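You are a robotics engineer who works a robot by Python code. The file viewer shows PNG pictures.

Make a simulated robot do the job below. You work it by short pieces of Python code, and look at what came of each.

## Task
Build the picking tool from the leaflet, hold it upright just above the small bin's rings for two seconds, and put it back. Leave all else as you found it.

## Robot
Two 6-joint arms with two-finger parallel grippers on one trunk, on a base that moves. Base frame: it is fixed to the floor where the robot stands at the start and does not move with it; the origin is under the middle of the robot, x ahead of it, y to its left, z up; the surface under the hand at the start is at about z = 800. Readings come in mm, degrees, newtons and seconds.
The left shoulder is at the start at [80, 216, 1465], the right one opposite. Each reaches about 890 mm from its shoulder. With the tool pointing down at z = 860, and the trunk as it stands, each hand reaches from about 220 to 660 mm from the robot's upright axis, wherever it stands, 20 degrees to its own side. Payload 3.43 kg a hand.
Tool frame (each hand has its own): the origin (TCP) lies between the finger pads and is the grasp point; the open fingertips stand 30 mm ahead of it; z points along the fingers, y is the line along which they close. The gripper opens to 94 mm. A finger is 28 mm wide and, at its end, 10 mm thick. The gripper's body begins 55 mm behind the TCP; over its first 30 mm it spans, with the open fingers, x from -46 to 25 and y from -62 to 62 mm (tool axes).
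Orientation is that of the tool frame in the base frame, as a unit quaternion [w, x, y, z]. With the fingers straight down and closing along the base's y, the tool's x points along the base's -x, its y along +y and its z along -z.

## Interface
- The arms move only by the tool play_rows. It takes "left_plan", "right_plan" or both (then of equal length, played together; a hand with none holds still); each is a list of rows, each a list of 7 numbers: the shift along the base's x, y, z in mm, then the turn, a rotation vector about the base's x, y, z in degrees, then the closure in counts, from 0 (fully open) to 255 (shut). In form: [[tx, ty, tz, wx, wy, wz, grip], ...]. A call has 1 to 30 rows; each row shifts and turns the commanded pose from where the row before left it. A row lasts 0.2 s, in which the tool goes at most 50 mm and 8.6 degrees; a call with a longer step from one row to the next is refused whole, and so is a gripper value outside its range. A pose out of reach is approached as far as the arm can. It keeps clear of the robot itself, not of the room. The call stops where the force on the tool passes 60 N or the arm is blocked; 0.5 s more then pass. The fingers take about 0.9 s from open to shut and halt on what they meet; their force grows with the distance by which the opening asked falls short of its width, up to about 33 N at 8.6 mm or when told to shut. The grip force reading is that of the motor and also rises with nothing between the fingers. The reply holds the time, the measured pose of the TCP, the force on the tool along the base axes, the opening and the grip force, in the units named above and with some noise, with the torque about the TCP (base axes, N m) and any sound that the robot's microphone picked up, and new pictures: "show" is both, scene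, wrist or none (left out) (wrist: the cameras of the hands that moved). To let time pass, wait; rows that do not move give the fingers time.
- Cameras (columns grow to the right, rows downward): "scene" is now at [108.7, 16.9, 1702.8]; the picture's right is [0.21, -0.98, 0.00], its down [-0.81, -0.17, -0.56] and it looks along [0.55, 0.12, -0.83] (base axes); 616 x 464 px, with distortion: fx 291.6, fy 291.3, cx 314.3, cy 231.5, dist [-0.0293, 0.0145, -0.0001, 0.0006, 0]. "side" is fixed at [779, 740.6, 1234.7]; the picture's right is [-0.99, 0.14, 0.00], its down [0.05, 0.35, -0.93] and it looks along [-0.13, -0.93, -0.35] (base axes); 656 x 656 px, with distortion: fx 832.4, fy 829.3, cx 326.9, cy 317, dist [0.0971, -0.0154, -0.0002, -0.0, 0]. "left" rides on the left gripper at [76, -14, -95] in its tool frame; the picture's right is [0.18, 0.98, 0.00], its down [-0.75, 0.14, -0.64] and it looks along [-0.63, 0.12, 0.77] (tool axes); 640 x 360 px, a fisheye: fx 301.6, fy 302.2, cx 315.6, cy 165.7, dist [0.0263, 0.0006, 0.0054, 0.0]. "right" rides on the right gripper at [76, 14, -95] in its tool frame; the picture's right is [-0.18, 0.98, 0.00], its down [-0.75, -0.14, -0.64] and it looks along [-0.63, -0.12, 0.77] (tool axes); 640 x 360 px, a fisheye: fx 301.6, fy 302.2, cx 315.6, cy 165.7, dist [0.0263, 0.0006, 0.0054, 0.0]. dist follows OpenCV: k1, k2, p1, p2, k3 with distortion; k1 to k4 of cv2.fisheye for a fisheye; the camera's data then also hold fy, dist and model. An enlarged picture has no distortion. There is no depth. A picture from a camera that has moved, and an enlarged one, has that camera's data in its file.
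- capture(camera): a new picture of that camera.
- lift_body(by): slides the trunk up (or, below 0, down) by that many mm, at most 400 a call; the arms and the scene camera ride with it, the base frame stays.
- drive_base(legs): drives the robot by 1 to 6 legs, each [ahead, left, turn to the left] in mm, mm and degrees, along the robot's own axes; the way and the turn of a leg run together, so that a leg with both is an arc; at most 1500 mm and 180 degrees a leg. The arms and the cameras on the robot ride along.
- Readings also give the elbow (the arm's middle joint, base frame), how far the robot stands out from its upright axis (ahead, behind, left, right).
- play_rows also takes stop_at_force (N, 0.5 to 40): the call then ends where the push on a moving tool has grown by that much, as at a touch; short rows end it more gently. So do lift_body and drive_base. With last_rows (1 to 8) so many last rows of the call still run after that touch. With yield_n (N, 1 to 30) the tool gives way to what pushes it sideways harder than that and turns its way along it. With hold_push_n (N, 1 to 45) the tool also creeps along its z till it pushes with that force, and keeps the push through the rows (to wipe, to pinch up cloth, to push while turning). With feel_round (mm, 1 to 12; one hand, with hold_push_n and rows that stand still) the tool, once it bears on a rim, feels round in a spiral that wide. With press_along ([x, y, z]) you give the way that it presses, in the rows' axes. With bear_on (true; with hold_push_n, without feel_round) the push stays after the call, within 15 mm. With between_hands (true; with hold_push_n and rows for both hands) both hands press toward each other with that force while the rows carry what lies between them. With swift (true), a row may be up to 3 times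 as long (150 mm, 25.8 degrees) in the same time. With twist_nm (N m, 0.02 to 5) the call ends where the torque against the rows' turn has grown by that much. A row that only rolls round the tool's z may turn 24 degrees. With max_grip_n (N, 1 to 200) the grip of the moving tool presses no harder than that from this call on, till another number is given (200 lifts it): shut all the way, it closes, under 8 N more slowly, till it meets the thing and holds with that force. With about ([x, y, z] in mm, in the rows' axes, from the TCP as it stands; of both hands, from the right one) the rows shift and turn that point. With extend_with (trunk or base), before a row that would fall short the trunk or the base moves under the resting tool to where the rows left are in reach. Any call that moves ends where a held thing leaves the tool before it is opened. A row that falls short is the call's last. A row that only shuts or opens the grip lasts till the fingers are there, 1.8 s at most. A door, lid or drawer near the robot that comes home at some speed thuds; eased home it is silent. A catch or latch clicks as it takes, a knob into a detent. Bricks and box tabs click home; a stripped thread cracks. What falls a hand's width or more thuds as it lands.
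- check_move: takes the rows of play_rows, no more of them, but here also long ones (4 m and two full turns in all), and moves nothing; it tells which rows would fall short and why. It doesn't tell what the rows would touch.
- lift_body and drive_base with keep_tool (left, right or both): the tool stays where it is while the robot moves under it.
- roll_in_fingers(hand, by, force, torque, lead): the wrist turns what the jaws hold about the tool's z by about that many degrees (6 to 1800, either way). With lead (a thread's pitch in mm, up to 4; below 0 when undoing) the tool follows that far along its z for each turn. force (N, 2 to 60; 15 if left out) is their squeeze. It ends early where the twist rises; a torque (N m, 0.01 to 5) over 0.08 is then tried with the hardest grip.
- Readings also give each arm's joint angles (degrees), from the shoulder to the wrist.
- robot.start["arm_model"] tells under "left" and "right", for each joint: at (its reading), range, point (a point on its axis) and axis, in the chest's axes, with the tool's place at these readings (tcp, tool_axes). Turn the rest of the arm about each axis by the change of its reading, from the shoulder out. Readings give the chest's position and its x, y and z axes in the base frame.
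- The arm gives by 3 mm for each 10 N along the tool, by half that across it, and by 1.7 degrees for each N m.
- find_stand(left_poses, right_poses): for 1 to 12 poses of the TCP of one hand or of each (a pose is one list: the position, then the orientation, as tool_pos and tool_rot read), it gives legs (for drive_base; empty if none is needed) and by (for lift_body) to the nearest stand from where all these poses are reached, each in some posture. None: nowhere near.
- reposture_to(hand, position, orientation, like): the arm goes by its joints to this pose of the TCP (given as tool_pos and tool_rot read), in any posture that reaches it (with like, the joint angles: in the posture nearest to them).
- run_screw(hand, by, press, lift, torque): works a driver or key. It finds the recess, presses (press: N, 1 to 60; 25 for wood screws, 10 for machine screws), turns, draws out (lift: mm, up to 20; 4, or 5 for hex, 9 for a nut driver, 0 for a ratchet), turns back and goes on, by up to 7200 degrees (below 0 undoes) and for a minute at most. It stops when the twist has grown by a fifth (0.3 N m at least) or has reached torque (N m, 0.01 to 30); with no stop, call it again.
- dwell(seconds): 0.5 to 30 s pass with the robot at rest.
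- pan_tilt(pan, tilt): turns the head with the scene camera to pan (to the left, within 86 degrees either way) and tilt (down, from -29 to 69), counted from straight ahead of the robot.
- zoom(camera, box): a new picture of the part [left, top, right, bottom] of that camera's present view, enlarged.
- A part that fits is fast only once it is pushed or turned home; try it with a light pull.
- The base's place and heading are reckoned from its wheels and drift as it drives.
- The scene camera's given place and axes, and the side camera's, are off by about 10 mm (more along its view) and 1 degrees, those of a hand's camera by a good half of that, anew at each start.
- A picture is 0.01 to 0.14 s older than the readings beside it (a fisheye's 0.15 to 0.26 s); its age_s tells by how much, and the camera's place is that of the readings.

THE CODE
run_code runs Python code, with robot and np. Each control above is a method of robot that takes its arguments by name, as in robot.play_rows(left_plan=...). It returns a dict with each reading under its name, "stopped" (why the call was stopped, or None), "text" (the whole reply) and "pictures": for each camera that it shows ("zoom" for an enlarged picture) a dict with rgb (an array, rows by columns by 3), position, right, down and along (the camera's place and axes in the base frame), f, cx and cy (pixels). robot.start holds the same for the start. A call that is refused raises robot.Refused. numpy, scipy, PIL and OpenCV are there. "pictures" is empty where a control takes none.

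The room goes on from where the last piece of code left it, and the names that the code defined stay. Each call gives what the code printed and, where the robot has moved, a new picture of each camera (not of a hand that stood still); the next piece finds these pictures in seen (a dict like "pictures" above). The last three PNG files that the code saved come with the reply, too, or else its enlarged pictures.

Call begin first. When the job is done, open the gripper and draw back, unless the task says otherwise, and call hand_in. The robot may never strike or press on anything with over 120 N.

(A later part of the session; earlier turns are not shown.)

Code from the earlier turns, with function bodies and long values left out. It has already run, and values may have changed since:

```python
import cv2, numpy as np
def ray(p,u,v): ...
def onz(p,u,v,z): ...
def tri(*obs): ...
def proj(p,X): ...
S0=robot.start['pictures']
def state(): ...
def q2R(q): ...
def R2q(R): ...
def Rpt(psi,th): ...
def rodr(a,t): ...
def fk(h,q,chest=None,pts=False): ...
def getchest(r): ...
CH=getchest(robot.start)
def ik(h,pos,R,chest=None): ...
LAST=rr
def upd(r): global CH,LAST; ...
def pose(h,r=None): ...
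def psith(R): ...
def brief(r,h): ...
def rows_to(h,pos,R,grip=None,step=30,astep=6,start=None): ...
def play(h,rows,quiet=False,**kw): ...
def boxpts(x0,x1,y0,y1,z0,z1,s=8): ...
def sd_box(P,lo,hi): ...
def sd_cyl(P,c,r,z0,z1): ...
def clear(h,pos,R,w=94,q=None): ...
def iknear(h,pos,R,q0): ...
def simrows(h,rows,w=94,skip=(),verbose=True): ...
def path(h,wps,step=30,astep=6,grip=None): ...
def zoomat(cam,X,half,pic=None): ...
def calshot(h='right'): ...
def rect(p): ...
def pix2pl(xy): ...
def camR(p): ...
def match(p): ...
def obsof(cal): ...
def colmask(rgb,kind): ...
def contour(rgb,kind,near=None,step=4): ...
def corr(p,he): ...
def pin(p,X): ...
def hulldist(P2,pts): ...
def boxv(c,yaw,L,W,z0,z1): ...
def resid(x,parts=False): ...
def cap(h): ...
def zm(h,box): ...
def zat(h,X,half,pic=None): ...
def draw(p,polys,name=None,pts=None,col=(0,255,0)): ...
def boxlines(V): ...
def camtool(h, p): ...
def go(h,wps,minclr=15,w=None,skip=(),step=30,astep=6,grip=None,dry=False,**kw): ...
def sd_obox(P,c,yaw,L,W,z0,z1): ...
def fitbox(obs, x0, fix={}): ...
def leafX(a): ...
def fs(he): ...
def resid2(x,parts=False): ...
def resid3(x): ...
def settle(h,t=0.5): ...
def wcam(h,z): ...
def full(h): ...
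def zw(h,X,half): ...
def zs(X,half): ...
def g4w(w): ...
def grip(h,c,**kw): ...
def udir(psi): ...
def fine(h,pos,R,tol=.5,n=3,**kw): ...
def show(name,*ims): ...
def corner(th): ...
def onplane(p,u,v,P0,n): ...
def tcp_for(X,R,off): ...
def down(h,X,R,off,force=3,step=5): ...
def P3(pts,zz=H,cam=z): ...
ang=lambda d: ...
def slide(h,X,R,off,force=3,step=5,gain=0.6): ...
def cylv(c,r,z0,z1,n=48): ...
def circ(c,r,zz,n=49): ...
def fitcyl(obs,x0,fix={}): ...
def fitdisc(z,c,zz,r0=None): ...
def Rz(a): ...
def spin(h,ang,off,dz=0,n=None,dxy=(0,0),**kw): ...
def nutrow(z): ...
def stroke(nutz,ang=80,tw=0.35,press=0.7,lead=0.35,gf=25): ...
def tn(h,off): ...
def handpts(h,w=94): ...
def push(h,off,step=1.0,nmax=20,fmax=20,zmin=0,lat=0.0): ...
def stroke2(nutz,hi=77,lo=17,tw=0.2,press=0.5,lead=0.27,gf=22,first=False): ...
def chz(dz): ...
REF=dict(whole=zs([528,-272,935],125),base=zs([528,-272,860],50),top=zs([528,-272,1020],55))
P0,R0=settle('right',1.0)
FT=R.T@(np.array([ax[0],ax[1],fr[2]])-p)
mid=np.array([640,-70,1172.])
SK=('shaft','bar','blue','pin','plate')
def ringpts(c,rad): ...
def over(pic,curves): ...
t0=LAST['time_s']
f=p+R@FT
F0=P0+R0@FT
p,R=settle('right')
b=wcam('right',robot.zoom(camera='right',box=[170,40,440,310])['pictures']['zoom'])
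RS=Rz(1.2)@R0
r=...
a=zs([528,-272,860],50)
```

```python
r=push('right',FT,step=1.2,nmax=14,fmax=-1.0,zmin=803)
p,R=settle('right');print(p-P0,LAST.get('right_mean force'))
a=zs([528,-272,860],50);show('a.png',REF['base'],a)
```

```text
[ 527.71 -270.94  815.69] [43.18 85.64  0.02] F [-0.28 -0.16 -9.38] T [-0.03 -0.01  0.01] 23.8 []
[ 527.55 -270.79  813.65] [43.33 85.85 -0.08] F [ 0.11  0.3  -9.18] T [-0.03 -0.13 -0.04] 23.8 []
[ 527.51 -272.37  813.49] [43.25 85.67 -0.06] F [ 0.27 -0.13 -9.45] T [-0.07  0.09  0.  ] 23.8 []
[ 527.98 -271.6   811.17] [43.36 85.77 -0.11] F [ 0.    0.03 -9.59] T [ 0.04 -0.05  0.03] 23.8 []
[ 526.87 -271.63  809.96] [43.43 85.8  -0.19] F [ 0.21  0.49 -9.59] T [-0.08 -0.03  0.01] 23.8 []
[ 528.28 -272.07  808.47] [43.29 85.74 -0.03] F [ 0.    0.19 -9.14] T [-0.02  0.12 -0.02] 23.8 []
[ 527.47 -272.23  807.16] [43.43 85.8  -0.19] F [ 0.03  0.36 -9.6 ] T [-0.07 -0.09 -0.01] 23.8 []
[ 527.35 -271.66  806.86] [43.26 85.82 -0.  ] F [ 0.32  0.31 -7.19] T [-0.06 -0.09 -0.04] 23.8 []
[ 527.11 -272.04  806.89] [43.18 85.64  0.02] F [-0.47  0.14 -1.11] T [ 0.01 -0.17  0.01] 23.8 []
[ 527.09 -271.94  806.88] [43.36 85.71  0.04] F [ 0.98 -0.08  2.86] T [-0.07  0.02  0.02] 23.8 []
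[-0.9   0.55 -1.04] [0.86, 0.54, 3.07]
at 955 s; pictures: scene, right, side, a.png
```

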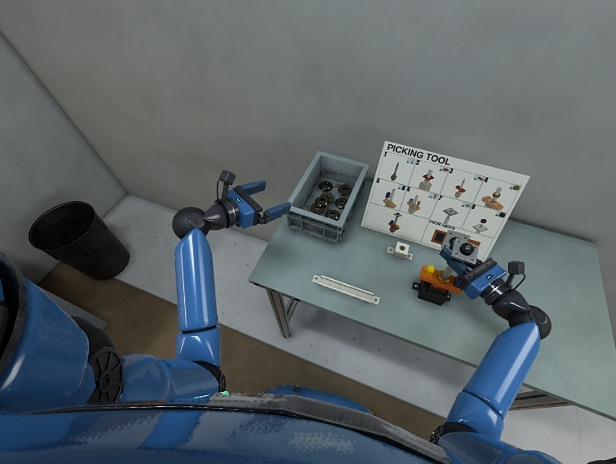

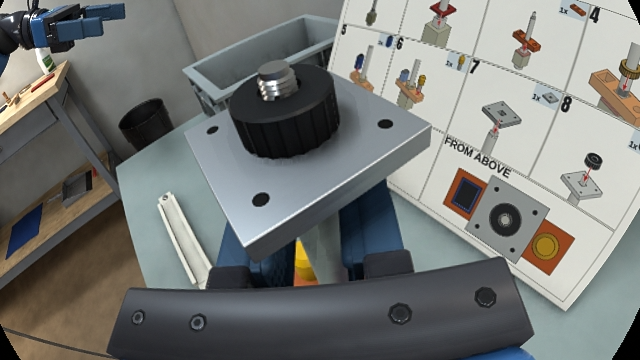

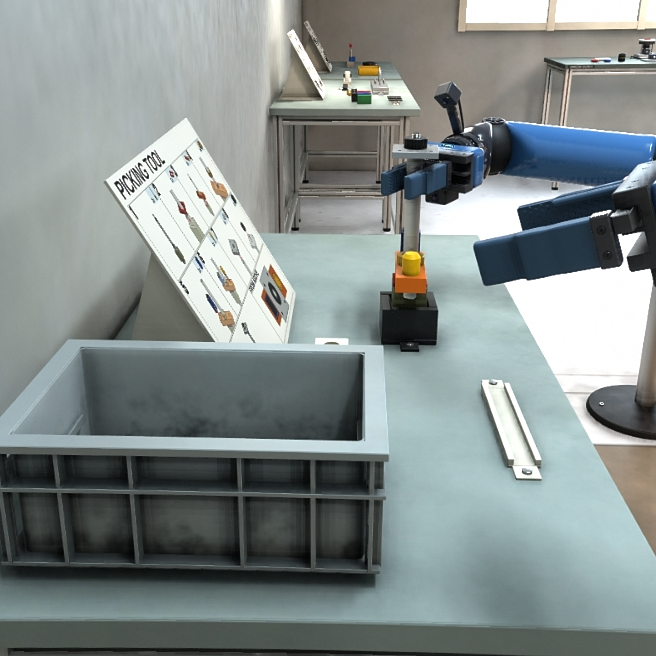

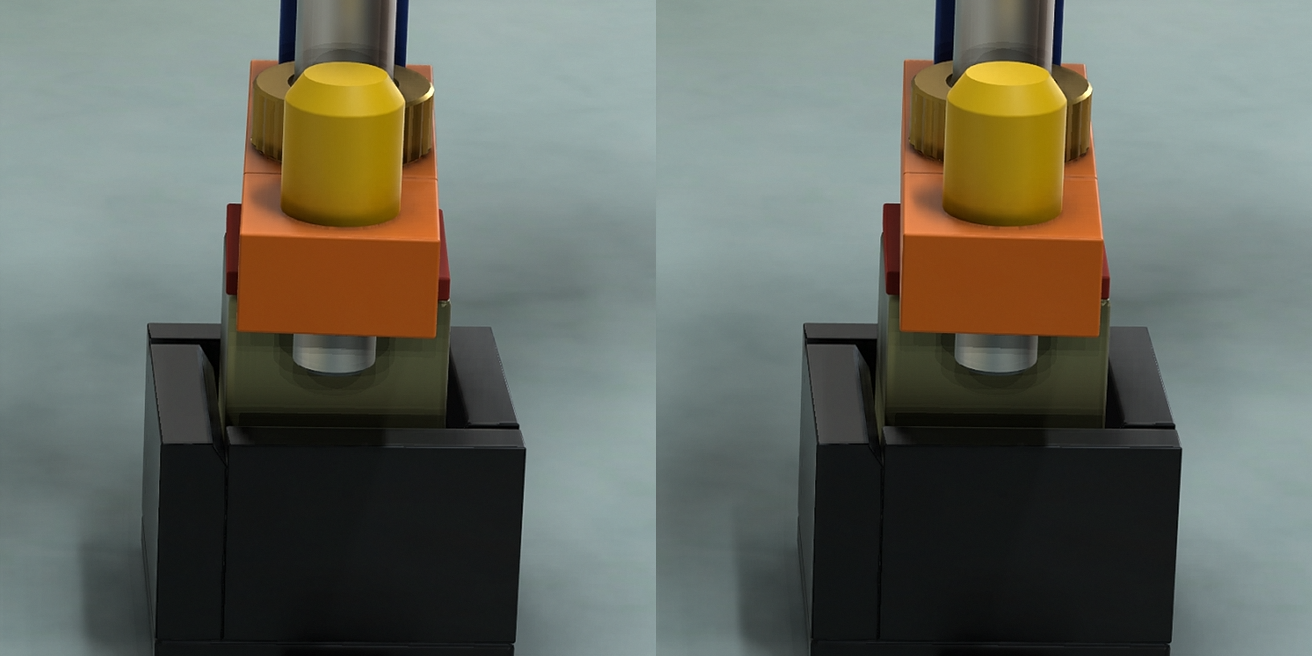

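```python
r=play('right',[[0,0,0.5,0,0,0,255]]+[[0,0,0,0,0,0,255]]*2)
r=grip('right',g4w(60))
p,R=pose('right')
r=play('right',rows_to('right',p-udir(43)*60,R,step=6),stop_at_force=3)
if not r['stopped']:
    p,R=pose('right')
    r=play('right',rows_to('right',p-udir(43)*50,R,step=15))
    r=grip('right',0)
    r=go('right',[(np.array([425,-400,1075.]),Rpt(38,75))],minclr=20,w=94)
    r=go('left',[(np.array([500,260,1110.]),Rpt(-35,70))],minclr=30)
settle('right');settle('left')
a=zs([528,-272,935],125);b=zw('right',[528,-272,960],120)
show('a.png',REF['whole'],a);show('b.png',b)
```

```text
t=955.4 right pos [ 535.6 -263.8 1011.7] psi,th,roll [43.26 85.82 -0.  ] F [-0.2, 0.0, 3.0] T [0.09, -0.05, -0.03] w 23.8 gf 33.2 q [31.5, 0.8, 0.0, 92.1, 84.8, -75.1, 94.1] stop: None
t=958.6 right pos [ 536.1 -264.1 1011.9] psi,th,roll [43.18 85.69 -0.13] F [-0.4, -0.1, 0.5] T [-0.02, -0.02, 0.0] w 59.9 gf 0.0 q [31.5, 0.8, 0.0, 92.2, 84.8, -75.1, 94.3] stop: None
t=961.4 right pos [ 492.9 -305.8 1008.4] psi,th,roll [43.18 85.69 -0.13] F [0.3, -0.5, 0.4] T [-0.01, 0.02, 0.0] w 59.9 gf 0.1 q [41.2, -1.1, 0.0, 93.8, 85.5, -84.7, 93.2] stop: None
t=962.6 right pos [ 454.4 -338.3 1007.3] psi,th,roll [43.15 85.77 -0.1 ] F [-0.2, -0.9, -0.2] T [-0.01, 0.0, 0.02] w 59.9 gf 0.1 q [49.2, -1.5, 0.0, 94.0, 85.9, -92.6, 92.4] stop: None
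t=963.8 right pos [ 454.8 -338.4 1007.7] psi,th,roll [43.15 85.77 -0.1 ] F [0.1, 0.6, -0.4] T [-0.01, -0.02, -0.01] w 93.8 gf 0.2 q [49.2, -1.4, 0.0, 94.0, 85.9, -92.6, 92.5] stop: None
  sim: margin 14 err 0.0 maxdq 4 endq [  58    2    0  109   78 -101  109] [(('fing', 'plate'), 56), (('fing', 'shaft'), 83), (('fing', 'blue'), 87), (('fing', 'bar'), 115)]
t=965.1 right pos [ 425.9 -402.5 1076.9] psi,th,roll [38.4  75.05  0.21] F [0.0, 0.7, -0.3] T [0.01, 0.0, 0.02] w 93.8 gf 0.0 q [58.4, 2.6, 0.0, 108.9, 78.2, -101.4, 109.2] stop: None
  sim: margin 22 err 0.0 maxdq 4 endq [ 31  -4   0 125  60 -81 128] [(('fing', 'bin'), 169), (('body', 'bin'), 231), (('body', 'table'), 265), (('fing', 'table'), 266)]
t=966.2 left pos [ 501.1  259.8 1109.2] psi,th,roll [-35.14  70.12  -0.2 ] F [0.0, 0.1, -0.3] T [-0.03, 0.0, 0.01] w 93.8 gf 0.1 q [30.5, -3.4, 0.0, 124.8, 60.0, -81.2, 127.9] stop: None
at 967 s; pictures: scene, right, left, side, a.png, b.png
```

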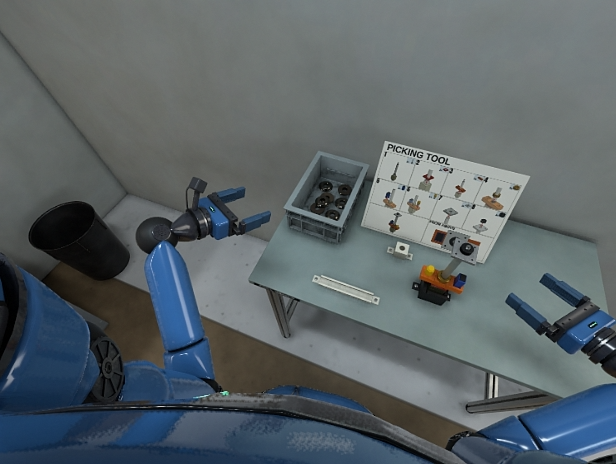

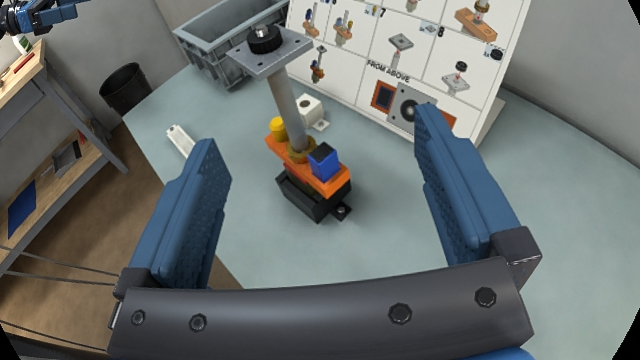

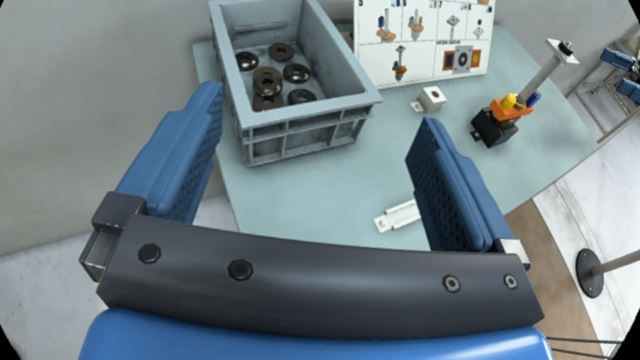

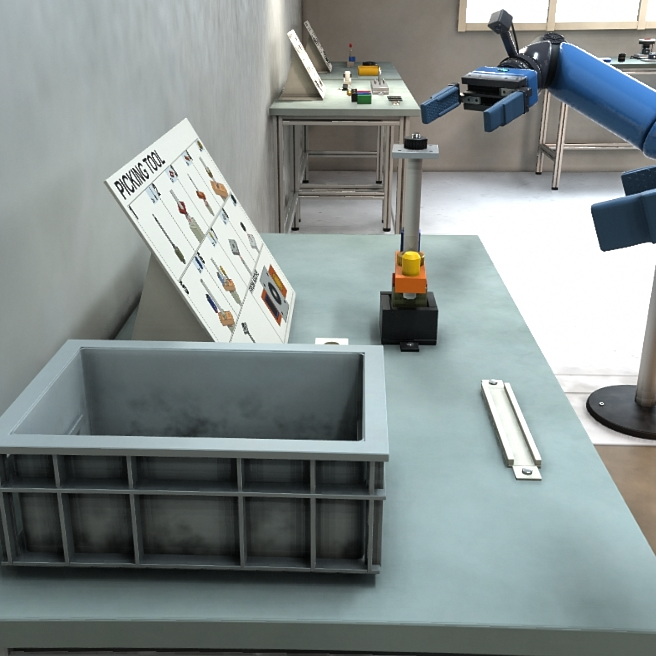

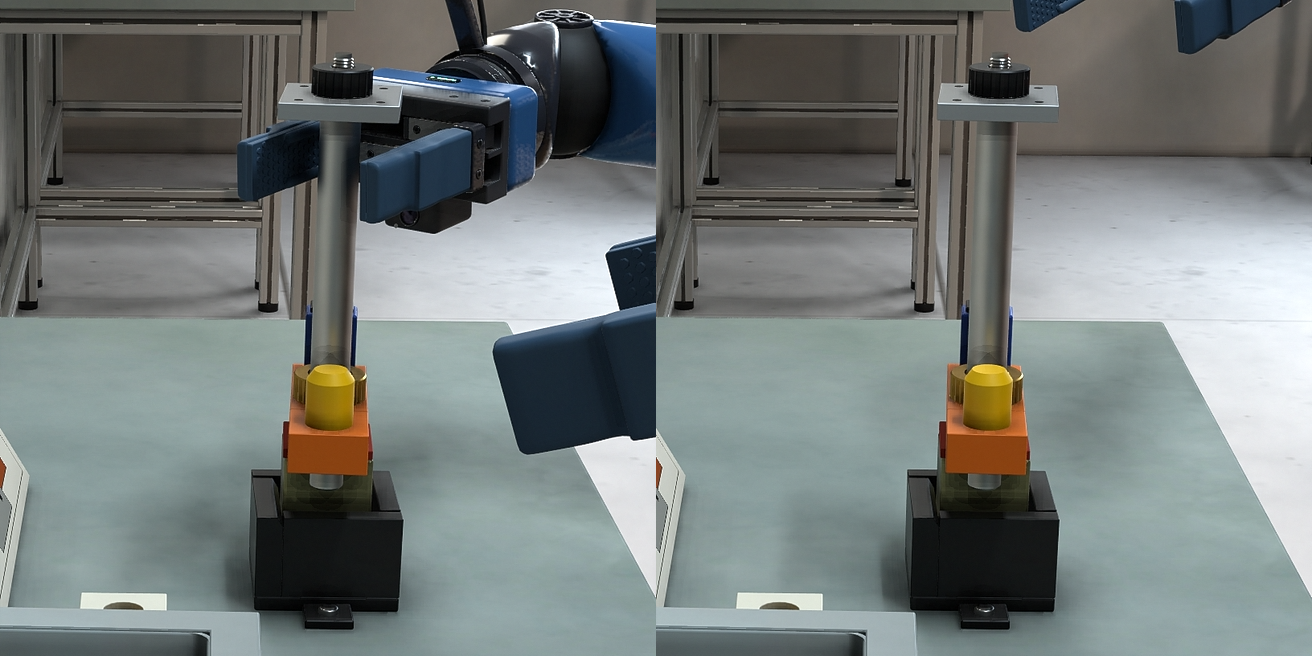

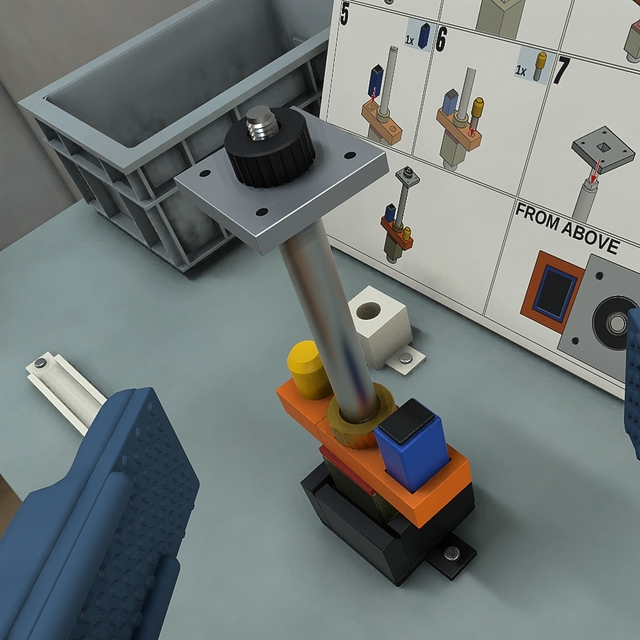

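```python
r=upd(robot.dwell(seconds=2))
now=robot.capture(camera='side')['pictures']['side']
show('a.png',S0['side'],now)
sc=robot.capture(camera='scene')['pictures']['scene']
show('b.png',S0['scene'],sc)
print(r['left_grip_width'],r['right_grip_width'],r.get('left_mean force'),r.get('right_mean force'))
```

```text
93.8 93.8 [-0.18, -0.13, 0.21] [-0.04, -0.01, 0.09]
at 969 s; pictures: scene, side, a.png, b.png
```

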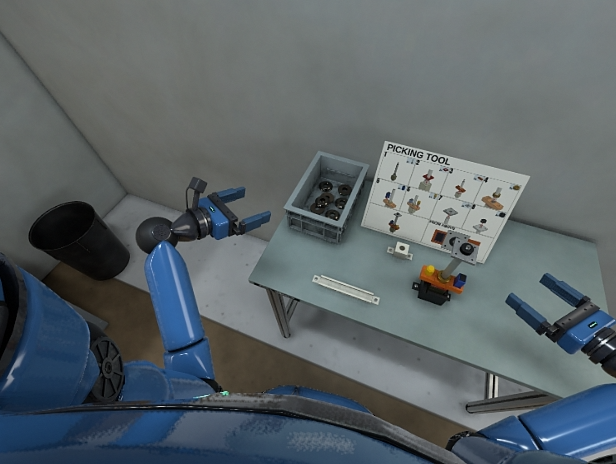

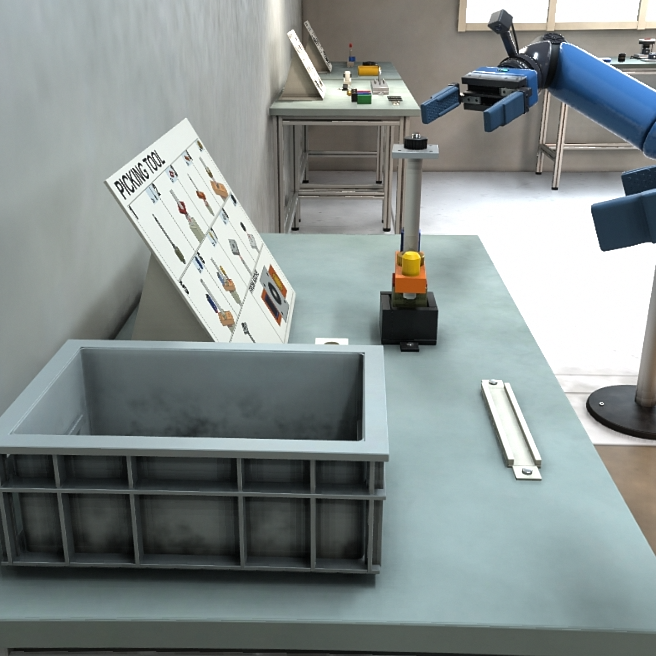

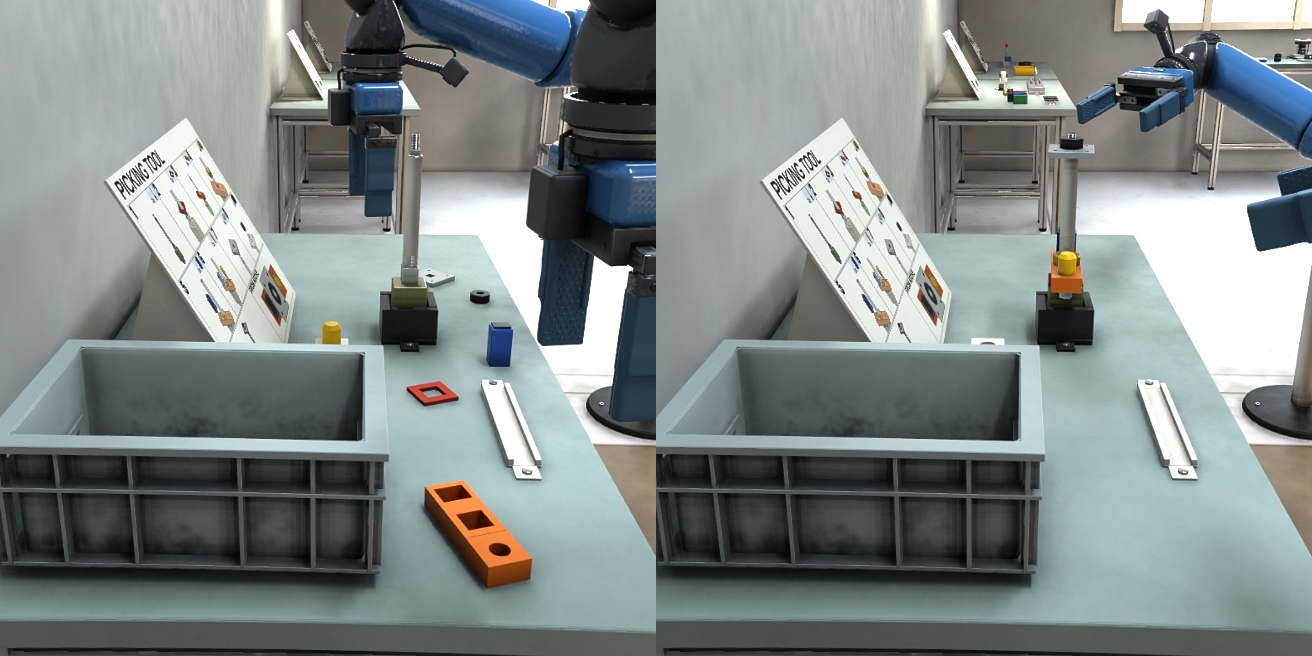

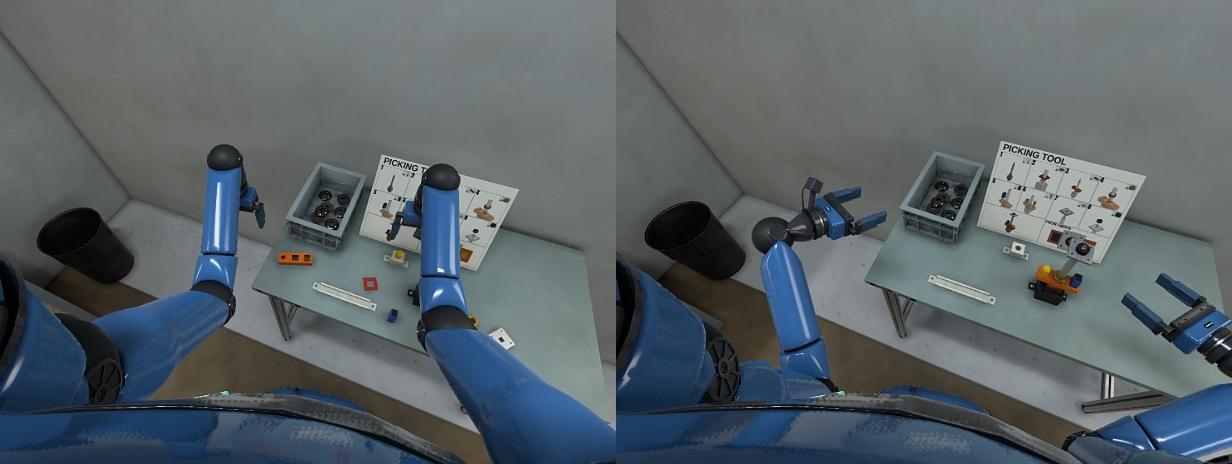

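Request:
hand_in()

```text
Handed in.
```

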